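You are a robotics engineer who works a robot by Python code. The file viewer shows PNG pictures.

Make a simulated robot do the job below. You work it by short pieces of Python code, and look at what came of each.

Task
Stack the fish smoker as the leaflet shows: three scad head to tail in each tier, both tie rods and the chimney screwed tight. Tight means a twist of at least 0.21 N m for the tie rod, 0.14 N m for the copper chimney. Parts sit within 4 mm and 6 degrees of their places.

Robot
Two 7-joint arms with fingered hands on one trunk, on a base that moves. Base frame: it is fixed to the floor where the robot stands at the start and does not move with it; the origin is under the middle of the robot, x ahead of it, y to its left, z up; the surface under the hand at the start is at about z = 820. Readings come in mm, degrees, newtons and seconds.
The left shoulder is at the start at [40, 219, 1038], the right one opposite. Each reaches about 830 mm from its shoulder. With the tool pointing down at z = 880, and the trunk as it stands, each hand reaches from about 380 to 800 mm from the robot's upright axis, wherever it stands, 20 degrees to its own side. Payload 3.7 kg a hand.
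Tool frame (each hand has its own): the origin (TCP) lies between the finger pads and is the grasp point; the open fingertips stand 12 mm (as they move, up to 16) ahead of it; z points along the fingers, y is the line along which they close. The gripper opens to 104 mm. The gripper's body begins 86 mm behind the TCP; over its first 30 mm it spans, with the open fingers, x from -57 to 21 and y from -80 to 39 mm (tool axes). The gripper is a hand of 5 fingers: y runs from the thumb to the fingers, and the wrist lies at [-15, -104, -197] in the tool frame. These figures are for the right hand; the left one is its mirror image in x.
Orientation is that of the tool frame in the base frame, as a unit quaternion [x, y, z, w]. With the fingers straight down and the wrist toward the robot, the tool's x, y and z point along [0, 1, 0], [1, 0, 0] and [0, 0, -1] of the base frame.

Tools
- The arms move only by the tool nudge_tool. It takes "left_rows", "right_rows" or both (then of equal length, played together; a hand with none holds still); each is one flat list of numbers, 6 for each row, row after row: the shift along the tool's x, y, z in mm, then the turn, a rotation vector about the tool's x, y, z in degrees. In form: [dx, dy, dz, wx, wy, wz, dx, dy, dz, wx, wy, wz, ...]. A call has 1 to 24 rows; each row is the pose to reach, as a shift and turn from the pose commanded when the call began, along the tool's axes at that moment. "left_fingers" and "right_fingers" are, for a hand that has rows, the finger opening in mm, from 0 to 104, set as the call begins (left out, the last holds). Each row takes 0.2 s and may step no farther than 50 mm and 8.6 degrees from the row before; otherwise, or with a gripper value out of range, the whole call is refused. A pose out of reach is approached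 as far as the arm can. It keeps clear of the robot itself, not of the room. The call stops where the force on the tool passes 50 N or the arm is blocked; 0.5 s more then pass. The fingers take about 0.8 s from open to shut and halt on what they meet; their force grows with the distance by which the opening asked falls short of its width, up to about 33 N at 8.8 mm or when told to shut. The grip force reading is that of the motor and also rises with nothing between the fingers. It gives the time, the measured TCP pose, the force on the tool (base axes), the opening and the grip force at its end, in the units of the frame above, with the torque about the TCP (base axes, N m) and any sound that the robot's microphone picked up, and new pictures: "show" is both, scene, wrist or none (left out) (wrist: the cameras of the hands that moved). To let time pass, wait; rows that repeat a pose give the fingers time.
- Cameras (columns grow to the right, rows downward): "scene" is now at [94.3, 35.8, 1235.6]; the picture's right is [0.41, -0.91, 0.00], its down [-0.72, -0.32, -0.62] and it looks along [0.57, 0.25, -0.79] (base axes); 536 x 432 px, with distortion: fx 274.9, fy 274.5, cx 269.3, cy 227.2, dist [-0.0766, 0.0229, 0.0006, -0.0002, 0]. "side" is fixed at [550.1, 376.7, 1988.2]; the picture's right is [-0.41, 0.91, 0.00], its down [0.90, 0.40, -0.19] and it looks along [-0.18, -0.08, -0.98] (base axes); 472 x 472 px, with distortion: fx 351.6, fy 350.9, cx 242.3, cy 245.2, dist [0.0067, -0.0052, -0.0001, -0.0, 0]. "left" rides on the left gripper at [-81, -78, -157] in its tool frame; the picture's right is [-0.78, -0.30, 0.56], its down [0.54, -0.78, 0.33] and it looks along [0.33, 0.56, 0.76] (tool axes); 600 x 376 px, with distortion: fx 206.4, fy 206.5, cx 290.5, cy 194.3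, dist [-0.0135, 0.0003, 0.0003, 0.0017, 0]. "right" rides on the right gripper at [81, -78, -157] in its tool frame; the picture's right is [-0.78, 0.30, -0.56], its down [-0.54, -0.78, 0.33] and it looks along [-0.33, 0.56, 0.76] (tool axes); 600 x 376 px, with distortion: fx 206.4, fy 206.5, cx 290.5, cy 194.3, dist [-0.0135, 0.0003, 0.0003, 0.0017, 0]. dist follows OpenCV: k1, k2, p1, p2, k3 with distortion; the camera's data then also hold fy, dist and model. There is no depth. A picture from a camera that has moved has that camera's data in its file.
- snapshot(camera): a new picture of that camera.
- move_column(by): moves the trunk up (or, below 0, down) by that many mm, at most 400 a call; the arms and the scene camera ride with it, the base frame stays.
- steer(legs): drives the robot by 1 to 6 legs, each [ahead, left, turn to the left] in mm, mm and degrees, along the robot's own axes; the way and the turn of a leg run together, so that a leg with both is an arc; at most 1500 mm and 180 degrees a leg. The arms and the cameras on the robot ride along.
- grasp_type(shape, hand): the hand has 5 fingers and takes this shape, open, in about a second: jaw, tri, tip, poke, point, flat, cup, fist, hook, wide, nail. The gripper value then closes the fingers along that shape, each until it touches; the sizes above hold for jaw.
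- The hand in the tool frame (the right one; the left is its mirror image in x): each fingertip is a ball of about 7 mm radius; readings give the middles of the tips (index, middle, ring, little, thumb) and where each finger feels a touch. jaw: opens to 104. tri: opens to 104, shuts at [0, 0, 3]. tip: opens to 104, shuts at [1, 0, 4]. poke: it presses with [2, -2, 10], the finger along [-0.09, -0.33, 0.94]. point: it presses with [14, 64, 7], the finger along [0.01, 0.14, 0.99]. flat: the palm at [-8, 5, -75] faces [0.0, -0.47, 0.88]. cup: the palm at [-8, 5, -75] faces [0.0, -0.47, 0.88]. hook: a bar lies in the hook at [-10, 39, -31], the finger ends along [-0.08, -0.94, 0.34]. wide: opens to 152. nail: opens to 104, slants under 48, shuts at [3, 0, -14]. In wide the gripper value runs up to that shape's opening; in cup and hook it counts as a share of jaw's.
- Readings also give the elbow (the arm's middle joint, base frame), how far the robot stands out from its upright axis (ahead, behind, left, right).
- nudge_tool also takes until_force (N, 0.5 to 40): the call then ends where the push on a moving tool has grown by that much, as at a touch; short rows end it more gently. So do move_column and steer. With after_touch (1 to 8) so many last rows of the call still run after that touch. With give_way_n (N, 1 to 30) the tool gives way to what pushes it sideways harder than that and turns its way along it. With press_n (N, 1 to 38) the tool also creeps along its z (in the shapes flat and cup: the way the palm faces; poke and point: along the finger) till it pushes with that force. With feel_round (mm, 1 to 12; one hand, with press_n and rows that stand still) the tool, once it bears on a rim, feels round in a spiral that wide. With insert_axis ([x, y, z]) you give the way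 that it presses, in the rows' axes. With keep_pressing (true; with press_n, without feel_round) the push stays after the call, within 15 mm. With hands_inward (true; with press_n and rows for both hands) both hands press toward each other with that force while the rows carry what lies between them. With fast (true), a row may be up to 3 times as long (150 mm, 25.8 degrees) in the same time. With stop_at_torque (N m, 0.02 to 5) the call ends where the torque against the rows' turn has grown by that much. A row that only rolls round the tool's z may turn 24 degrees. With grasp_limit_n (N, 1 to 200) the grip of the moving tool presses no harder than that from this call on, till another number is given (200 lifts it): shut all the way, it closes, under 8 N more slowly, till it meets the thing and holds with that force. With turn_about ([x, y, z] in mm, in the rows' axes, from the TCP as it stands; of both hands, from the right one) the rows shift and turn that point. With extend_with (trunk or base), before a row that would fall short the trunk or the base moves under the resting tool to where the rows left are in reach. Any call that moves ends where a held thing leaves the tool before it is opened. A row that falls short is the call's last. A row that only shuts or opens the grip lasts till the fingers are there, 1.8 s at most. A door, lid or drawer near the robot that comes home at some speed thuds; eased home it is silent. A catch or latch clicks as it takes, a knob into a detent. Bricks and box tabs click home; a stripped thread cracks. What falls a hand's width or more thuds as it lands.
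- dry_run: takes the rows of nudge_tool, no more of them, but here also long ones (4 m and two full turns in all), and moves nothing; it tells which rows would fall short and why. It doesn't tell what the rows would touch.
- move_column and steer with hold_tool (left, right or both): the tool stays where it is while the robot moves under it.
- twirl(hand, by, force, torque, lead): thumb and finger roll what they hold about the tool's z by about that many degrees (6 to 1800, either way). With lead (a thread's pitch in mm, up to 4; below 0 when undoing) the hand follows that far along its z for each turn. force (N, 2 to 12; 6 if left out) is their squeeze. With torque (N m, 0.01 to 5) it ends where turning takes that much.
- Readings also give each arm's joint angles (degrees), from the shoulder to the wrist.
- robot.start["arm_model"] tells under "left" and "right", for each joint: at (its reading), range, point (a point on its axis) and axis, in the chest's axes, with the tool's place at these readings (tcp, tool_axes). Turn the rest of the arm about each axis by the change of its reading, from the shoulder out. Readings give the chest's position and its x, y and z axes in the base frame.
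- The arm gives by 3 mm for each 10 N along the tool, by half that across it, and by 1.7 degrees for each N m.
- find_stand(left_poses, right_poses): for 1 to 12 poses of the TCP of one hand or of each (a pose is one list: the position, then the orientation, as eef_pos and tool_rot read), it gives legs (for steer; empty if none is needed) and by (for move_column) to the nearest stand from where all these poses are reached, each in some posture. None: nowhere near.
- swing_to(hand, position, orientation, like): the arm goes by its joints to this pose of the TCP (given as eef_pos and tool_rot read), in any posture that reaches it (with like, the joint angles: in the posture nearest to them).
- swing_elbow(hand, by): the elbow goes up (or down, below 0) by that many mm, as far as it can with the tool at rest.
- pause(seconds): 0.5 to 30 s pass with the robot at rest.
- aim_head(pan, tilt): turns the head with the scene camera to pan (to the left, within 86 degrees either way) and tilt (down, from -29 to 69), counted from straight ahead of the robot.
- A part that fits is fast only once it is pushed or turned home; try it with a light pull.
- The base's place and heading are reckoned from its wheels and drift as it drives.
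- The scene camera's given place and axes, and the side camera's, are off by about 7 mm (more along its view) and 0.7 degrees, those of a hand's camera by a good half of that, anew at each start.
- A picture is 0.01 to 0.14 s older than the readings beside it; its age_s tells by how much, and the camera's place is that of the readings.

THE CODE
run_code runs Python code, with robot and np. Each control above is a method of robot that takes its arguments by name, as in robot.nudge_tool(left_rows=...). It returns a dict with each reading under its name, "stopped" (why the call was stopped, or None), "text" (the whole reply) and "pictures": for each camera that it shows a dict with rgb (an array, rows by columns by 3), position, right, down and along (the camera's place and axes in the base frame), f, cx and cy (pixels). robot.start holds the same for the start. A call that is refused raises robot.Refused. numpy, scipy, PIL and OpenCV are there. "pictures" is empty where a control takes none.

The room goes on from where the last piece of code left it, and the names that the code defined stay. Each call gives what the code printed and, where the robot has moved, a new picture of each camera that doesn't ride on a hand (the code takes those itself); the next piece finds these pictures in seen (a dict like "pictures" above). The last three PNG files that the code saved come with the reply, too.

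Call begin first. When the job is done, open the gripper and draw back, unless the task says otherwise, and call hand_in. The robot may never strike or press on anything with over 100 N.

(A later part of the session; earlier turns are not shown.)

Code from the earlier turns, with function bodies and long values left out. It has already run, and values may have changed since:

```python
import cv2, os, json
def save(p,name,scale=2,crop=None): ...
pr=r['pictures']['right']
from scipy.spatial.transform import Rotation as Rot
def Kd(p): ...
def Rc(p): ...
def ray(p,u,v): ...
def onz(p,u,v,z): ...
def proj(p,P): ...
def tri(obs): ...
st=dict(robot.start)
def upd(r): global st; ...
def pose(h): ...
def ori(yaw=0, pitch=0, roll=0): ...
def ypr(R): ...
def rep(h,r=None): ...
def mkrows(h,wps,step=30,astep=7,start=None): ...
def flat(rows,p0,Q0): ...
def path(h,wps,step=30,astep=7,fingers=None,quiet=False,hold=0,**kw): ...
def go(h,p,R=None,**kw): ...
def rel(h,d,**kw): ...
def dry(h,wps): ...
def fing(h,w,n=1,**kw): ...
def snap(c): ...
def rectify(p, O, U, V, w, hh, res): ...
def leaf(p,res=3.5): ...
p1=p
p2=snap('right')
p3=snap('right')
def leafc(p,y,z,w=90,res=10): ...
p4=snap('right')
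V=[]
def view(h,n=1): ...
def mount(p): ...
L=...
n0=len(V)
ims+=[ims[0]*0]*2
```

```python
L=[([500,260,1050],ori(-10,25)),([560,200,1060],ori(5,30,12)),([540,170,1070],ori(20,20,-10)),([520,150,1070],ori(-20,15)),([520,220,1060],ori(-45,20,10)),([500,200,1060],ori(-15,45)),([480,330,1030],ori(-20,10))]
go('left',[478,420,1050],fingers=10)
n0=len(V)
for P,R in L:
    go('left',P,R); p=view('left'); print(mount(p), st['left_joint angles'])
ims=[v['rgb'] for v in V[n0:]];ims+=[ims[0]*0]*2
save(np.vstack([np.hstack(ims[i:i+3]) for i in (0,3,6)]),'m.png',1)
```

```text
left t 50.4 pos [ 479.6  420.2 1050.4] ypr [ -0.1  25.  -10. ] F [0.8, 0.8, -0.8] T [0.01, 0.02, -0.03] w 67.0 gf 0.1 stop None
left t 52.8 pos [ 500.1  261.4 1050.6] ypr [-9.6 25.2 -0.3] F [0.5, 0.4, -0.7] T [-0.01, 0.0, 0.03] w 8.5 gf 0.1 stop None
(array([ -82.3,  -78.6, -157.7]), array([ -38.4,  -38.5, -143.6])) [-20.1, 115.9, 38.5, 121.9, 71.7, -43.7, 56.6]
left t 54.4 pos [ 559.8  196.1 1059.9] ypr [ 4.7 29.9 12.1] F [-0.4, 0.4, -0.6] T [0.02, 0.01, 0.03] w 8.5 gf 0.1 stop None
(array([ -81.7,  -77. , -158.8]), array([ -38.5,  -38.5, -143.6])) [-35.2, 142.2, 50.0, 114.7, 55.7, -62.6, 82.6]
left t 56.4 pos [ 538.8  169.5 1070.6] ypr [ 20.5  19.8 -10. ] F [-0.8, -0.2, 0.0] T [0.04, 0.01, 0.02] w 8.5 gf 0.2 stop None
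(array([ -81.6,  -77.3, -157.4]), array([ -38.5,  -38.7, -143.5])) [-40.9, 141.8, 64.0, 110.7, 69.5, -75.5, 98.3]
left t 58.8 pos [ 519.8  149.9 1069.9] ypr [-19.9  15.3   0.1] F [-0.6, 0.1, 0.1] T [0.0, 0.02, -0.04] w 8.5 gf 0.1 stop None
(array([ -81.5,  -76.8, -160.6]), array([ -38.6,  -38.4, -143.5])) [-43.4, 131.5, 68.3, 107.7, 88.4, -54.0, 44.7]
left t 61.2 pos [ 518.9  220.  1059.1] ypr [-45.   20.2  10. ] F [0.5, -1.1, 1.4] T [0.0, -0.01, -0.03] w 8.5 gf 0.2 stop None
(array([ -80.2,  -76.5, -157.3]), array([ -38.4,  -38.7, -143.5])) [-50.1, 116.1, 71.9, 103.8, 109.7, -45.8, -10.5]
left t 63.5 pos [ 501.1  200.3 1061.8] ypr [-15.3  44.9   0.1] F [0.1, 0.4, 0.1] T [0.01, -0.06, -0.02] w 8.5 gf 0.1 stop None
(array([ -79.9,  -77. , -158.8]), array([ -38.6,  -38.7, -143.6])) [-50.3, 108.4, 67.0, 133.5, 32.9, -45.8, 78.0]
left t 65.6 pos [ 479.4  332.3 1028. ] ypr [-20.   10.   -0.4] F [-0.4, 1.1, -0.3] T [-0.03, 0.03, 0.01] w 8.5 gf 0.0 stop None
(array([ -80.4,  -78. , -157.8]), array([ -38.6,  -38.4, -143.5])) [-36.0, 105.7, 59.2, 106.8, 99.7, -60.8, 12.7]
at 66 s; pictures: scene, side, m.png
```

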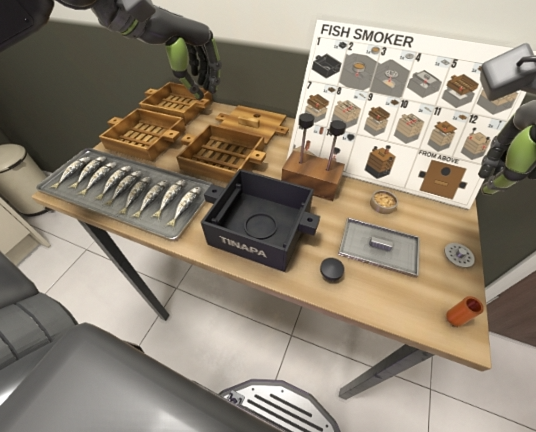

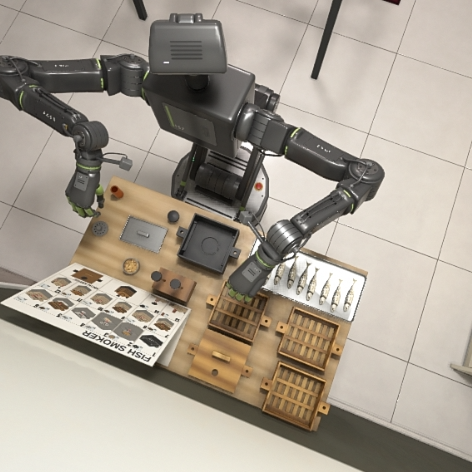

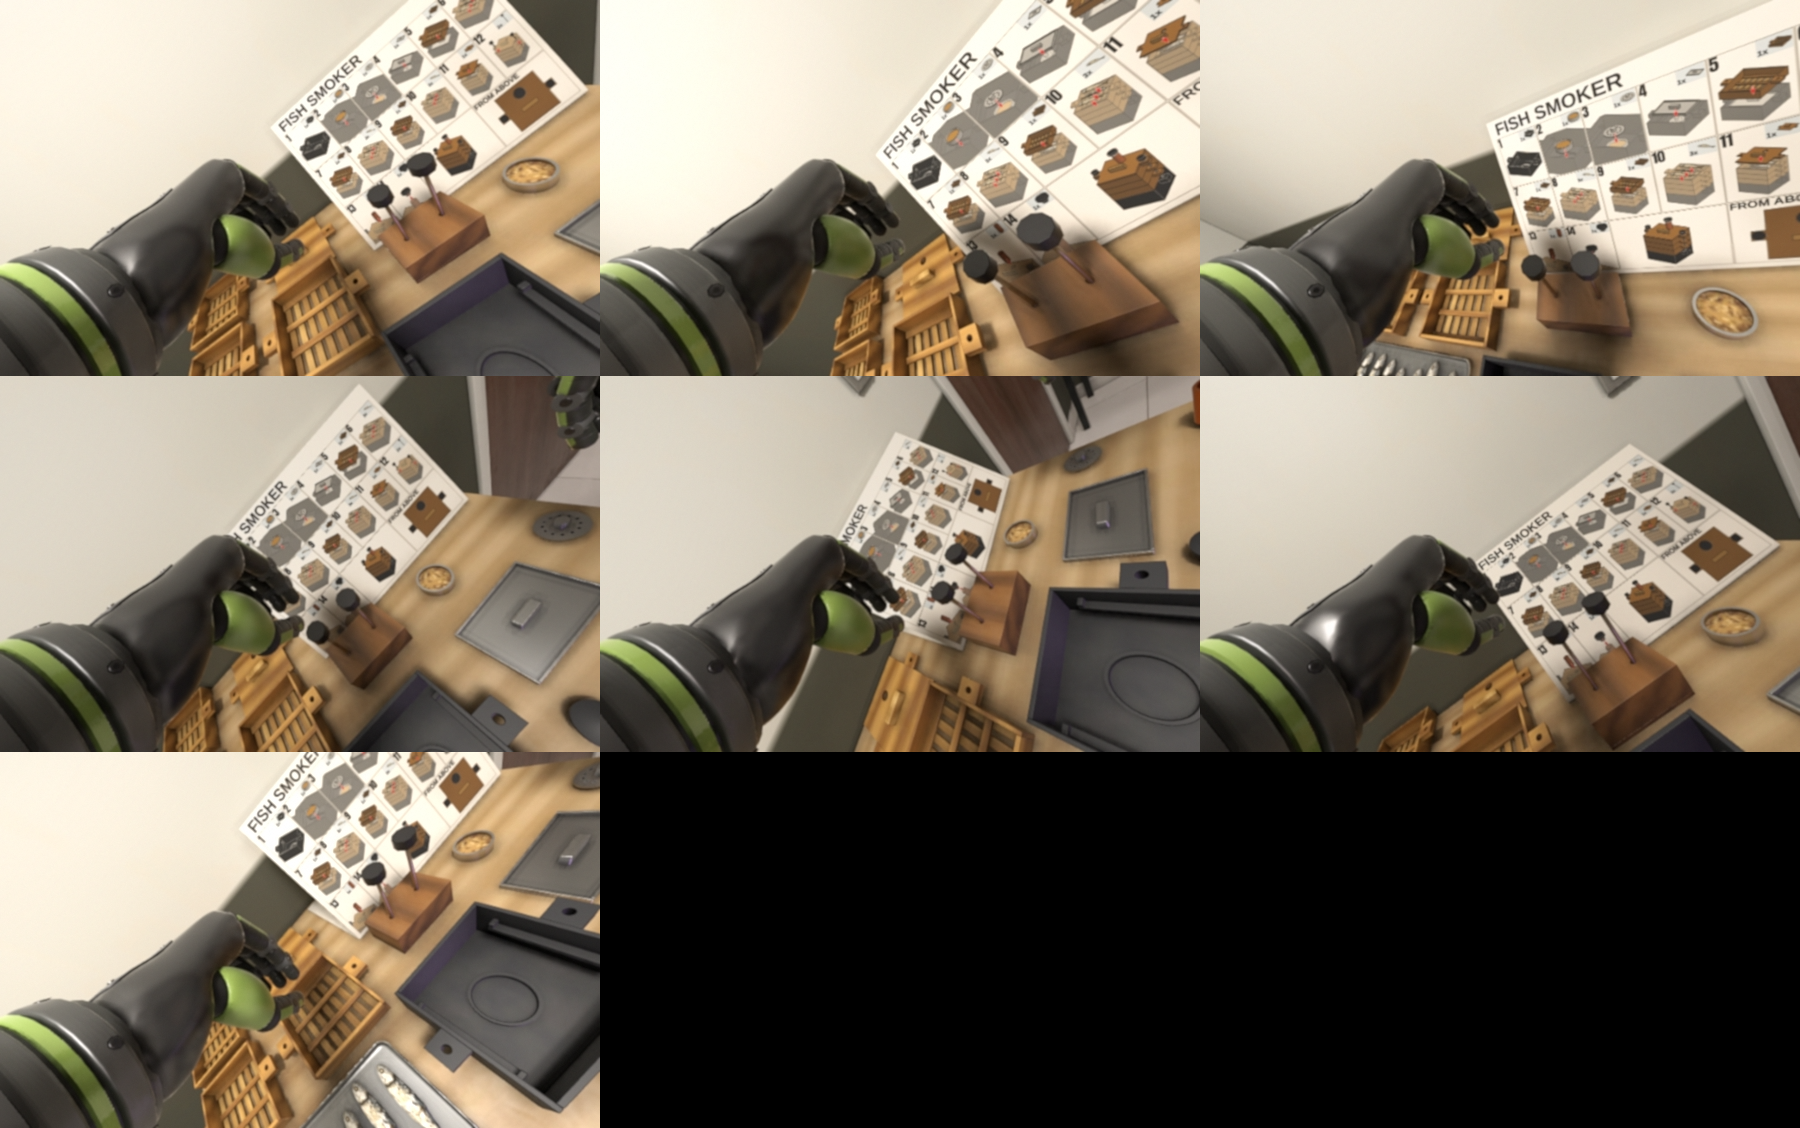

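```python
from scipy.optimize import least_squares
for q in (p1,p2,p3,p4,pr): q['h']='right'
LO=np.array([762,240,1090.]);LU=np.array([0.035,-1,0]);LU/=np.linalg.norm(LU)
LV2=np.array([-148,-5,-256.]);LV2-=LU*(LU@LV2);LV2/=np.linalg.norm(LV2)
RES=2
def lrect(p):
    im=rectify(p,LO,LU,LV2,460,325,RES)
    return cv2.GaussianBlur(cv2.cvtColor(im,cv2.COLOR_RGB2GRAY),(0,0),1.5)
sc=snap('scene');sc['h']='scene';sd=snap('side');sd['h']='side'
views=[p1,p2,p3,p4,pr]+V+[sc]
G=[lrect(p) for p in views]
def L2P(u,v): return LO+LU*u/RES+LV2*v/RES
tracks=[]
hw=22
for ri in (0,1,len(views)-6):
    g=G[ri]
    cs=cv2.goodFeaturesToTrack(g,150,0.02,22)[:,0].astype(int)
    for u,v in cs:
        if min(u,v)<hw+2 or u>g.shape[1]-hw-2 or v>g.shape[0]-hw-2: continue
        T=g[v-hw:v+hw+1,u-hw:u+hw+1]
        if T.min()==0 or T.mean()<90: continue
        tr=[]
        for j,g2 in enumerate(G):
            s=30
            u0,v0=max(0,u-hw-s),max(0,v-hw-s)
            W=g2[v0:v+hw+s+1,u0:u+hw+s+1]
            if W.std()<3: continue
            m=cv2.matchTemplate(W,T,cv2.TM_CCOEFF_NORMED)
            _,mx,_,(a,b)=cv2.minMaxLoc(m)
            if mx<0.88 or a==0 or b==0 or a==m.shape[1]-1 or b==m.shape[0]-1: continue
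            da=0.5*(m[b,a-1]-m[b,a+1])/(m[b,a-1]-2*m[b,a]+m[b,a+1]);db=0.5*(m[b-1,a]-m[b+1,a])/(m[b-1,a]-2*m[b,a]+m[b+1,a])
            uv=proj(views[j],L2P(u0+a+da+hw,v0+b+db+hw))[0]
            tr.append((j,uv[0],uv[1]))
        if len(tr)>=7: tracks.append((L2P(u,v),tr))
print(len(tracks),np.bincount([o[0] for t in tracks for o in t[1]],minlength=len(views)))
def projf(p,pos,Rm,P):
    K,d=Kd(p);C=(P-pos)@Rm
    x=C[:,0]/C[:,2];y=C[:,1]/C[:,2];r2=x*x+y*y
    k=1+d[0]*r2+d[1]*r2**2+d[4]*r2**3
    return np.stack([(x*k+2*d[2]*x*y+d[3]*(r2+2*x*x))*K[0,0]+K[0,2],(y*k+d[2]*(r2+2*y*y)+2*d[3]*x*y)*K[1,1]+K[1,2]],1)
obs=[(i,j,u,v) for i,t in enumerate(tracks) for j,u,v in t[1]]
obs=np.array(obs);nv=len(views);nt=len(tracks)
byv=[np.where(obs[:,1]==j)[0] for j in range(nv)]
hi={'right':0,'left':1,'scene':2}
RC=[Rc(p) for p in views]
def res(x,sp=0.7,sr=0.1):
    he=x[:18].reshape(3,6);dv=x[18:18+6*nv].reshape(nv,6);P=x[18+6*nv:].reshape(nt,3)
    out=np.zeros((len(obs),2))
    for j,p in enumerate(views):
        if len(byv[j])==0: continue
        e=he[hi[p['h']]]+dv[j]
        pos=p['position']+RC[j]@e[:3];Rm=RC[j]@Rot.from_rotvec(e[3:],degrees=True).as_matrix()
        o=obs[byv[j]]
        out[byv[j]]=projf(p,pos,Rm,P[o[:,0].astype(int)])-o[:,2:]
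    out=out/0.3; n=np.linalg.norm(out,axis=1,keepdims=True)+1e-9
    out=out*np.sqrt(np.log1p((n/2)**2))*2/n
    return np.concatenate([out.ravel(),(dv/[sp,sp,sp,sr,sr,sr]).ravel(),(he/[4,4,4,.5,.5,.5]).ravel()])
from scipy.sparse import lil_matrix
Sp=lil_matrix((2*len(obs)+6*nv+18,18+6*nv+3*nt),dtype=int)
for k,(i,j,_,_) in enumerate(obs):
    i=int(i);j=int(j);h=hi[views[j]['h']]
    Sp[2*k:2*k+2,6*h:6*h+6]=1;Sp[2*k:2*k+2,18+6*j:24+6*j]=1;Sp[2*k:2*k+2,18+6*nv+3*i:21+6*nv+3*i]=1
for k in range(6*nv): Sp[2*len(obs)+k,18+k]=1
for k in range(18): Sp[2*len(obs)+6*nv+k,k]=1
x0=np.concatenate([np.zeros(18+6*nv),np.array([t[0] for t in tracks]).ravel()])
import time;t0=time.time()
sol=least_squares(res,x0,jac_sparsity=Sp,x_scale='jac',max_nfev=60)
print(time.time()-t0,sol.cost,len(obs))
np.set_printoptions(precision=2)
print(sol.x[:18].reshape(3,6));print(sol.x[18:18+6*nv].reshape(nv,6))
print(np.median(np.abs(sol.fun[:2*len(obs)]))*0.3)
```

```text
358 [281 162  37 235 281 258 243 176 207 228 107  84 190 269  12   1   1   0   3  18  28 304 287 161 332 246 306 280 252 310 228 324]
11.000669002532959 1193.5249310471677 5851
[[-4.54  0.23 -2.12 -0.22 -0.07  0.4 ]
 [ 2.7  -1.34 -1.98 -0.31  0.27  0.11]
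 [ 1.9  -1.29 -5.    0.36  0.03 -0.56]]
[[ 0.3  -0.33  0.13  0.    0.07 -0.01]
 [-0.13 -0.28 -0.13  0.01 -0.04  0.  ]
 [-0.64 -0.24  0.79  0.07  0.    0.  ]
 [-0.12 -0.13  0.57  0.01 -0.    0.04]
 [ 0.52  0.17  0.67 -0.06  0.06 -0.05]
 [-0.57 -0.05 -1.34  0.06  0.    0.05]
 [-0.14  0.7   1.22  0.02 -0.04 -0.03]
 [ 0.2  -0.09 -1.35 -0.   -0.01  0.01]
 [ 0.93 -0.35 -0.79 -0.09  0.05 -0.02]
 [ 0.31  0.13 -0.28 -0.1   0.01 -0.02]
 [-0.02  0.19  0.39  0.04 -0.03 -0.  ]
 [-0.91 -0.26 -0.42  0.04 -0.09 -0.  ]
 [ 0.14 -0.07  0.82  0.02  0.01  0.01]
 [ 0.    0.6  -0.34 -0.02 -0.01  0.04]
 [-0.   -0.29 -0.1   0.04  0.01 -0.03]
 [ 0.07  0.11  0.04 -0.02  0.    0.02]
 [ 0.02  0.14  0.1  -0.03 -0.01  0.02]
 [ 0.    0.    0.    0.    0.    0.  ]
 [-0.09  0.31  0.2  -0.02 -0.03  0.03]
 [-0.95 -0.57 -0.13  0.03 -0.05 -0.03]
 [-0.13 -0.47 -0.51  0.12 -0.05  0.03]
 [ 0.07 -0.08 -0.01 -0.01  0.08  0.02]
 [-0.14  0.14  0.24  0.05 -0.05  0.07]
 [ 0.24  0.04  0.61 -0.    0.07 -0.01]
 [ 0.39 -0.46  0.24  0.07 -0.11 -0.06]
 [ 0.01  0.25 -0.66  0.04 -0.   -0.08]
 [-1.08 -0.47  0.05 -0.16 -0.02  0.04]
 [ 0.48  0.74  0.83 -0.06  0.02 -0.01]
 [-0.55  0.35 -0.75 -0.05  0.03  0.03]
 [ 1.18  0.79  0.   -0.03  0.1  -0.01]
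 [ 0.56 -0.56 -0.21  0.03  0.03 -0.04]
 [ 0.06 -0.04 -0.15  0.01  0.   -0.02]]
0.04493478415691483
at 66 s; pictures: none, as the robot has not moved
```

```python
MT={'right':np.array([81.4,-77.7,-157.4]),'left':np.array([-81.4,-77.7,-157.4])}
MR={h:Rot.concatenate([v['tR'].inv()*Rot.from_matrix(Rc(v)) for v in V if v['h']==h]).mean() for h in MT}
def fuse(p):
    # mean of the camera's own reading and the TCP reading
    if 'tp' in p and not p.get('fused'):
        h=p['h'];Rcam=Rot.from_matrix(Rc(p));Rt=Rot.concatenate([Rcam*MR[h].inv(),p['tR']]).mean()
        tp=0.5*(p['tp']+p['position']-(Rcam*MR[h].inv()).apply(MT[h]))
        p['tp'],p['tR']=tp,Rt;p['position']=tp+Rt.apply(MT[h]);M=(Rt*MR[h]).as_matrix()
        p['right'],p['down'],p['along']=M.T;p['fused']=True
    return p
for p in V: fuse(p)
RC=[Rc(p) for p in views]
from scipy.optimize._numdiff import approx_derivative,group_columns
import scipy.sparse as sps, scipy.sparse.linalg as spl
x=sol.x.copy();Spc=Sp.tocsc();grp=group_columns(Spc)
for it in range(12):
    r_=res(x);J=approx_derivative(res,x,method='2-point',abs_step=1e-4,sparsity=(Spc,grp))
    H=(J.T@J).toarray();dx=np.linalg.solve(H+1e-4*np.eye(len(x)),-J.T@r_);x+=dx
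print(0.5*(res(x)**2).sum(),np.abs(dx).max());HE=x[:18].reshape(3,6);print(HE);print(np.sqrt(np.diag(np.linalg.inv(H))[:18]).reshape(3,6))
print(x[18:18+6*nv].reshape(nv,6).std(0))
LP=x[18+6*nv:].reshape(nt,3)
def apply_e(p,e):
    q=dict(p);M=Rc(p);q['position']=p['position']+M@e[:3];M=M@Rot.from_rotvec(e[3:],degrees=True).as_matrix()
    q['right'],q['down'],q['along']=M.T;return q
def fix(p): return apply_e(fuse(p),HE[hi[p['h']]]) if p['h'] in hi else p
VB=[apply_e(p,HE[hi[p['h']]]+x[18+6*j:24+6*j]) for j,p in enumerate(views)]
def mark(p,Ps,scale=3,crop=None,col=(255,0,0),rad=None,lines=None,im=None):
    if im is None: im=cv2.resize(np.asarray(p['rgb']).astype(np.uint8),None,fx=scale,fy=scale,interpolation=cv2.INTER_CUBIC)
    for P in Ps:
        u,v=(proj(p,P)[0]+0.5)*scale-0.5
        if abs(u)<1e4 and abs(v)<1e4:
            r=2 if rad is None else int(rad*p['f']*scale/((np.array(P)-p['position'])@p['along']))
            cv2.circle(im,(int(round(u)),int(round(v))),r,col,1)
    for Ln in (lines or []):
        Ln=np.array(Ln,float);pts=np.vstack([np.linspace(a,b,6) for a,b in zip(Ln[:-1],Ln[1:])])
        uv=(proj(p,pts)+0.5)*scale-0.5
        cv2.polylines(im,[np.round(np.clip(uv,-1e4,1e4)*16).astype(np.int32)],False,col,1,cv2.LINE_AA,4)
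    if crop: im=im[crop[1]*scale:crop[3]*scale,crop[0]*scale:crop[2]*scale]
    return im
o=[]
for p in (V[6],V[-3]):
    q=fix(p);T=p['tp']+p['tR'].apply(p['tips'])
    im=mark(q,T,8,None,(255,0,0),7);im=mark(p,T,8,(250,180,350,290),(0,255,255),7,im=im);o.append(im)
save(np.hstack(o),'m.png',1)
```

```text
1181.6745040516103 0.0011423231645429927
[[-4.77  0.23 -1.89 -0.21 -0.06  0.38]
 [ 2.58 -1.53 -2.24 -0.3   0.25  0.09]
 [ 2.06 -1.14 -5.03  0.36  0.03 -0.59]]
[[0.54 0.49 0.6  0.06 0.05 0.05]
 [0.56 0.53 0.56 0.05 0.06 0.05]
 [1.36 1.45 1.27 0.15 0.14 0.12]]
[0.44 0.29 0.45 0.05 0.03 0.03]
at 66 s; pictures: m.png
```

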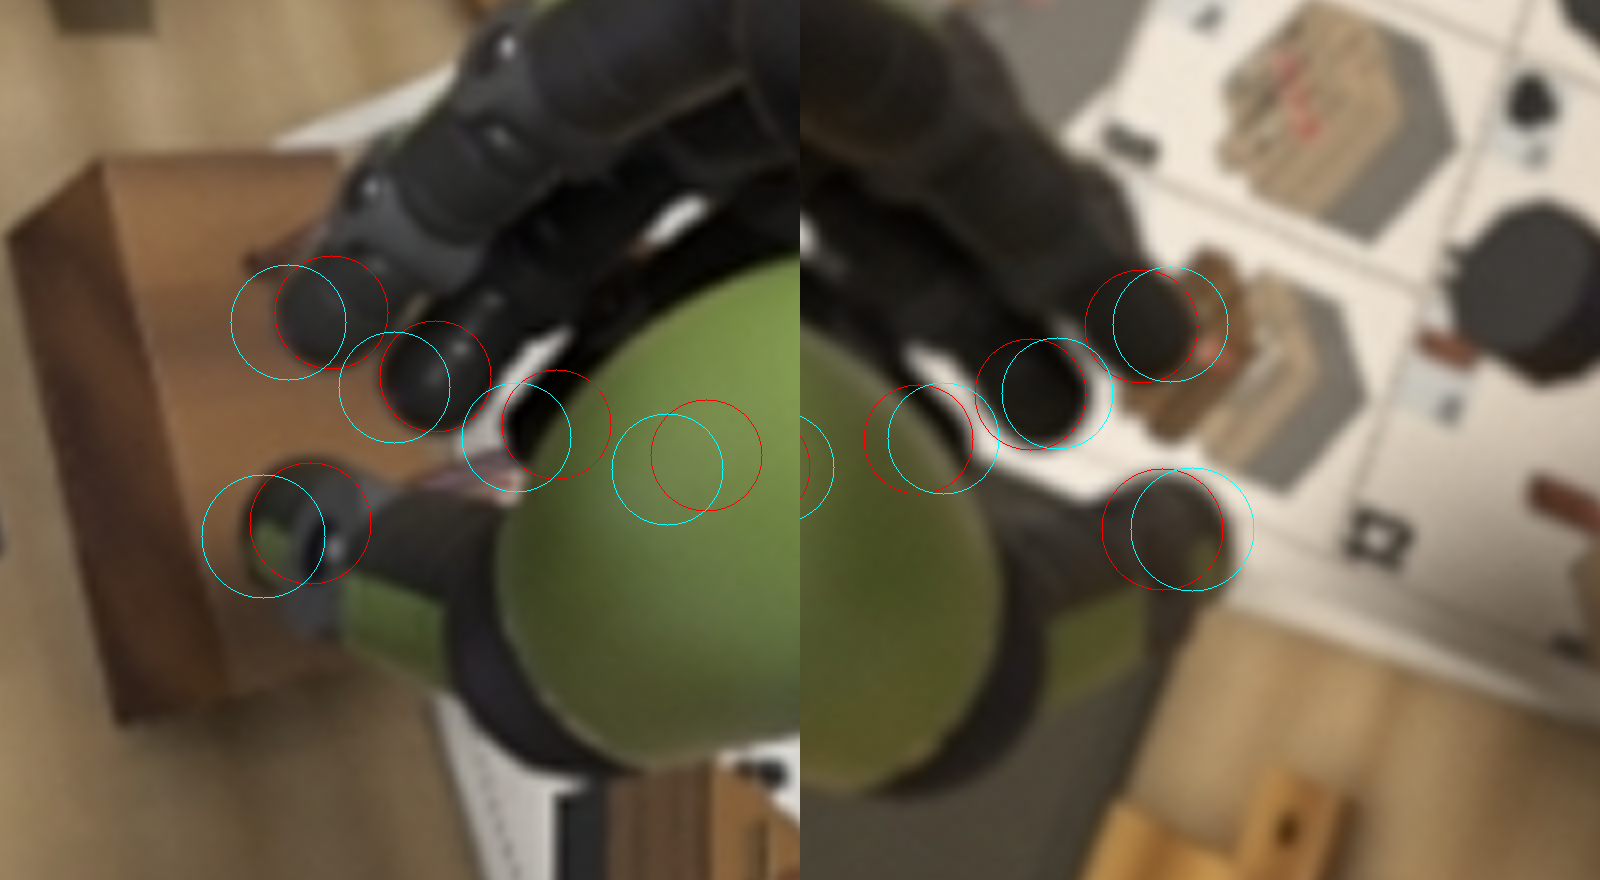

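```python
W=VB[5:-1]; SC=VB[-1]
np.set_printoptions(precision=1)
for a,b in [((50,223),(114,150)),((191,175),(228,150)),((252,256),(248,251)),((143,355),(119,281)),((128,182),(179,145)),((220,307),(198,273)),((164,258),(178,218))]:
    print(tri([(W[5],*a),(W[6],*b)]))
def top(p,cx,cy,z,w=240,res=3,hh=None,grid=20,lab=None):
    hh=hh or w
    im=rectify(p,[cx+hh/2,cy+w/2,z],[0,-1,0],[-1,0,0],w,hh,res).copy()
    if grid:
        for X in range(int(np.ceil((cx-hh/2)/grid))*grid,int(cx+hh/2)+1,grid):
            v=int(round((cx+hh/2-X)*res));cv2.putText(im,str(X),(1,v+4),0,0.4,(255,255,0),1)
            for Y in range(int(np.ceil((cy-w/2)/grid))*grid,int(cy+w/2)+1,grid):
                u=int(round((cy+w/2-Y)*res));cv2.drawMarker(im,(u,v),(0,255,255),cv2.MARKER_CROSS,5,1)
        for Y in range(int(np.ceil((cy-w/2)/grid))*grid,int(cy+w/2)+1,grid):
            u=int(round((cy+w/2-Y)*res));cv2.putText(im,str(Y),(u-12,10),0,0.4,(255,255,0),1)
    if lab: cv2.putText(im,lab,(30,im.shape[0]-6),0,0.6,(255,0,255),2)
    return im
def gam(p,g=0.6):
    q=dict(p);q['rgb']=(255*(np.asarray(p['rgb'])/255.)**g).astype(np.uint8);return q
save(np.hstack([mark(gam(W[5]),[],4,(20,140,280,376)),mark(gam(W[6]),[],4,(80,90,280,326))]),'m.png',1)
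save(mark(gam(W[16]),[],4,(330,100,600,350)),'m2.png',1)
```

```text
(array([314.1, 261.6, 877.7]), array([0.5, 0.5]))
(array([435.2, 239.5, 938.6]), array([2.8, 2.8]))
(array([478.1, 110.7, 867.7]), array([2.1, 2.1]))
(array([320.6, 103.8, 854.9]), array([0.1, 0.1]))
(array([388.2, 277.1, 885.6]), array([0.2, 0.2]))
(array([395.4,  91.8, 888.8]), array([0.3, 0.3]))
(array([390.3, 182.3, 829.4]), array([0.4, 0.4]))
at 66 s; pictures: m.png, m2.png
```

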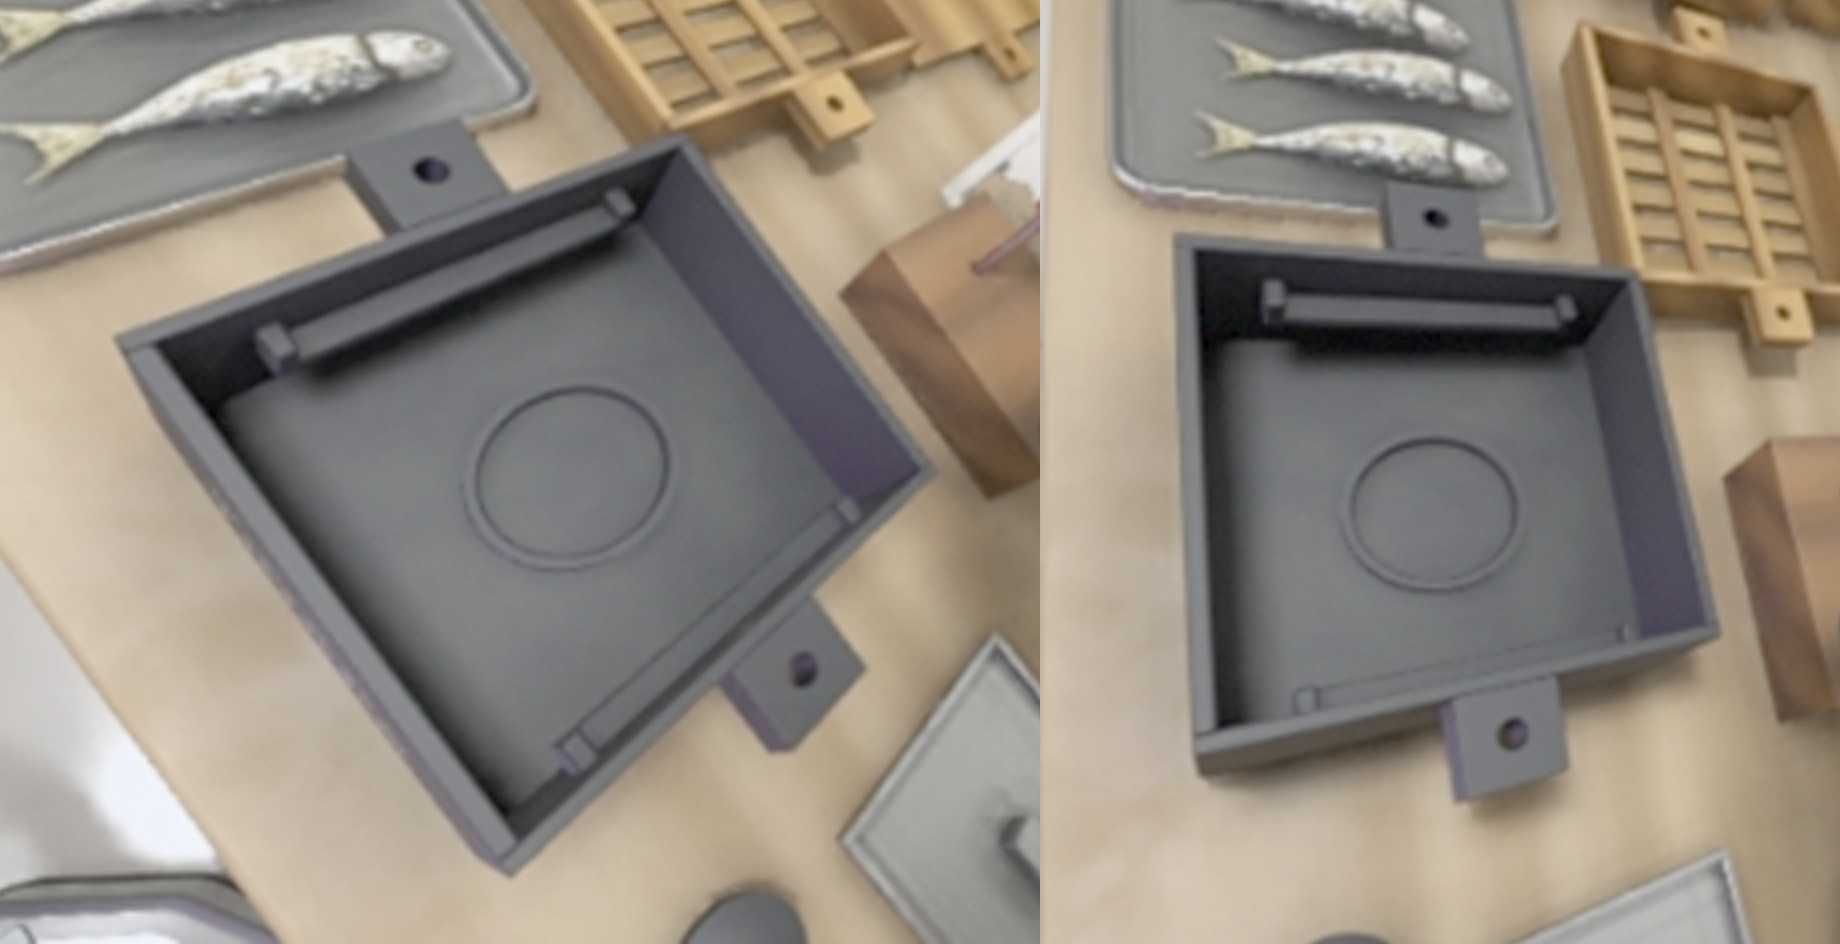

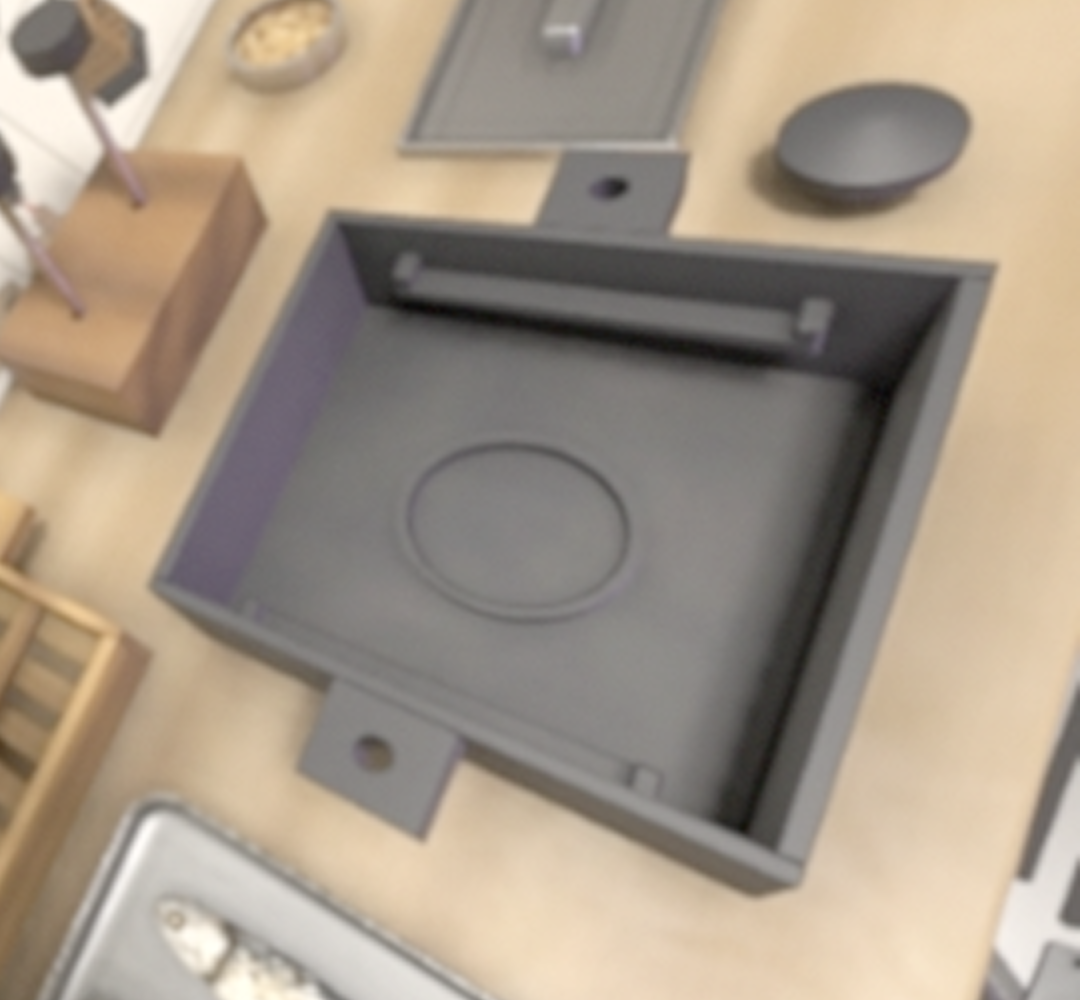

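```python
def px(u,v,s,x0=0,y0=0): return (x0+(u+0.5)/s-0.5,y0+(v+0.5)/s-0.5)
A=lambda u,v:(W[5],*px(u,v,4,20,140))
B=lambda u,v:(W[6],*px(u-1040,v,4,80,90))
C=lambda u,v:(W[16],*px(u,v,4,330,100))
pts={'FL':[A(118,336),B(1175,236),C(802,860)],'BL':[A(688,132),B(1637,270),C(152,581)],'BR':[A(936,467),B(1718,625),C(331,211)],'FR':[A(501,866),B(1194,740),C(997,265)],
'holeL':[A(430,170),B(1436,217),C(373,752)],'holeR':[A(803,668),B(1513,734),C(608,188)],'ring':[A(571,472),B(1434,510),C(519,526)],
'lugLF':[A(347,152),B(1386,183),C(425,838)],'lugLB':[A(461,118),B(1474,189),C(299,770)],'lugRB':[A(865,666),B(1568,768),C(563,152)],'lugRF':[A(793,749),B(1466,800),C(690,153)],
'stopLF':[A(275,338),B(1274,290),C(646,779)],'stopLB':[A(619,201),B(1564,303),C(252,608)],'stopRF':[A(580,749),B(1309,697),C(818,310)],'stopRB':[A(848,510),B(1627,632),C(407,263)]}
for k,o in pts.items(): print(k,*tri(o))
save(np.hstack([top(gam(W[i]),391,184,881,240,3) for i in (5,16)]),'m.png',1)
save(np.hstack([top(gam(W[i]),391,184,863,240,3) for i in (5,16)]),'m2.png',1)
save(np.hstack([top(gam(W[i]),391,184,828,120,5) for i in (5,6,16)]),'m3.png',1)
```

```text
FL [313.4 253.2 894.4] [1.  0.9 0.4]
BL [460.  261.7 892.4] [1.3 0.1 1.4]
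BR [466.4 113.  892.4] [1.2 0.6 1.2]
FR [319.8 106.4 891.5] [0.3 0.8 0.6]
holeL [386.2 275.6 889.7] [0.3 0.5 0.6]
holeR [395.3  91.8 888.7] [0.4 0.2 0.6]
ring [389.2 183.8 829.5] [0.3 1.  1.1]
lugLF [370.4 287.9 889.2] [1.  0.9 1.9]
lugLB [399.9 289.5 891.1] [1.3 0.7 1.6]
lugRB [410.5  78.6 887.3] [0.5 0.2 0.6]
lugRF [381.2  76.8 888. ] [0.7 0.2 0.8]
stopLF [338.4 248.6 874.2] [0.  0.4 0.4]
stopLB [434.3 253.  874.9] [0.7 0.4 0.7]
stopRF [344.8 114.3 874.5] [0.5 1.  1.1]
stopRB [441.  118.8 873.5] [0.5 0.4 0.2]
at 66 s; pictures: m.png, m2.png, m3.png
```

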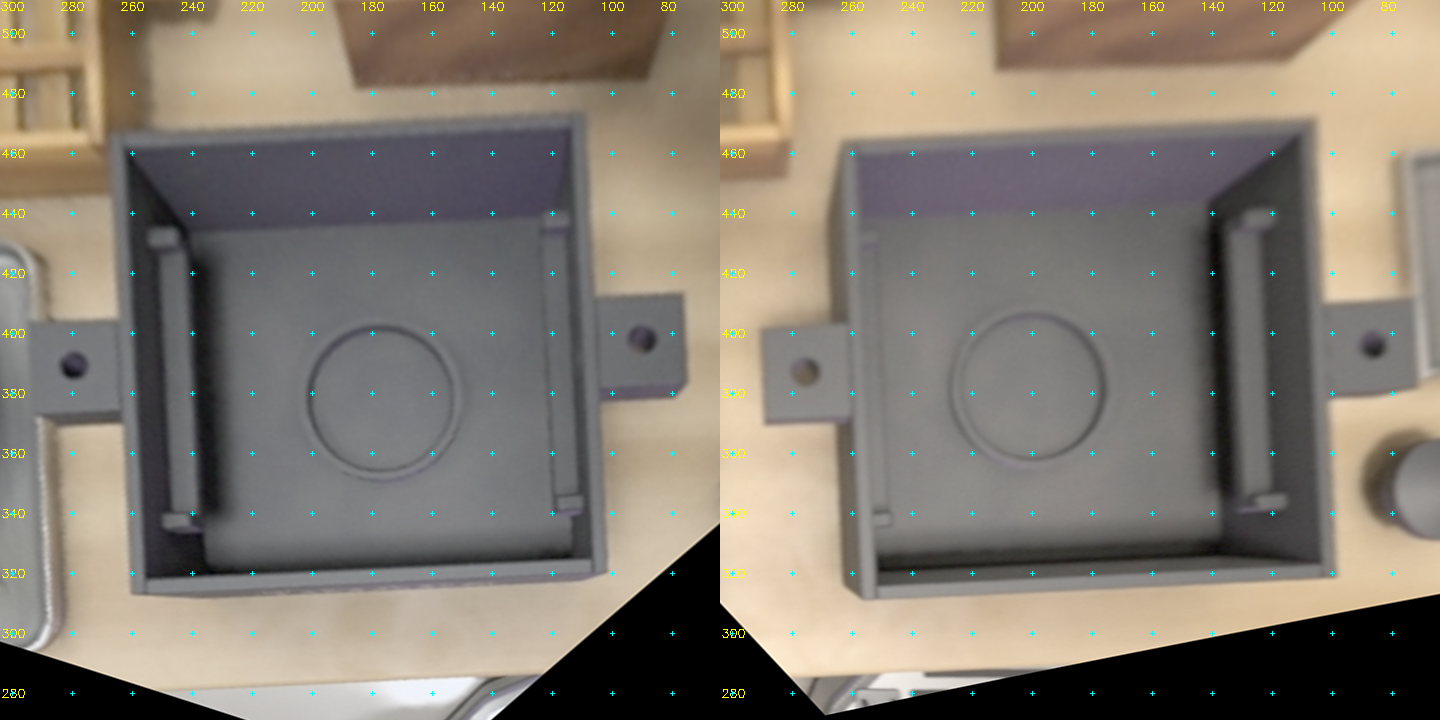

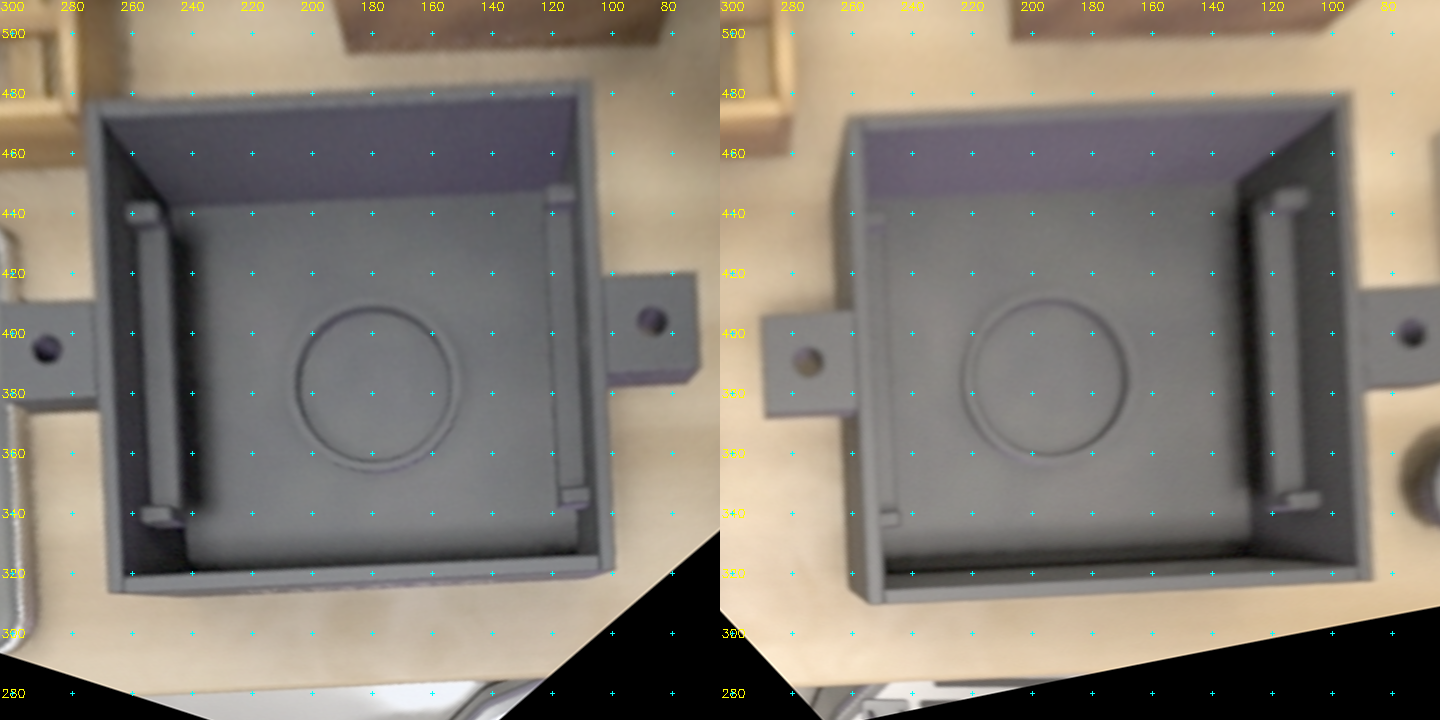

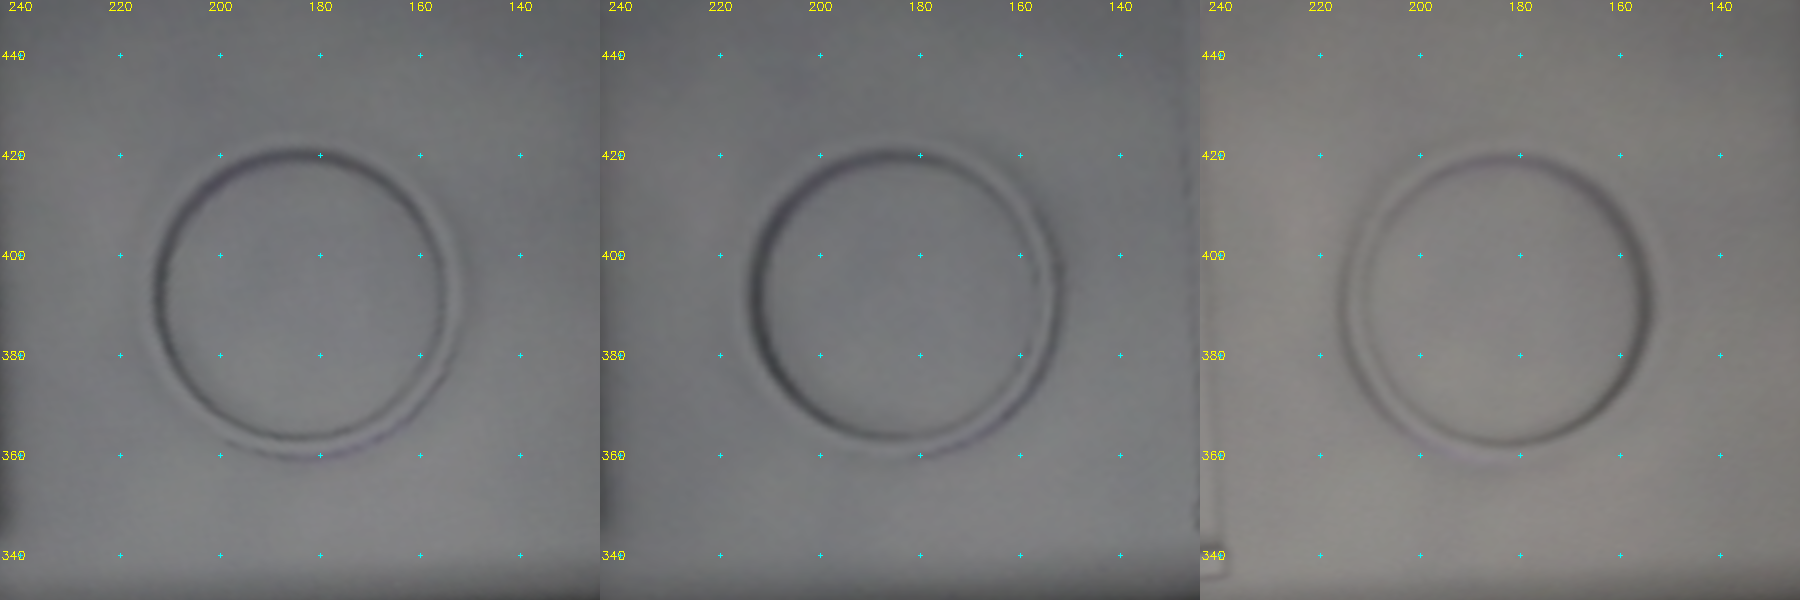

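```python
save(mark(W[14],[],4,(200,140,500,376)),'m.png',1)
save(mark(W[12],[],4,(250,50,600,376)),'m2.png',1)
save(mark(W[13],[],4,(300,140,600,376)),'m3.png',1)
```

```text
at 66 s; pictures: m.png, m2.png, m3.png
```

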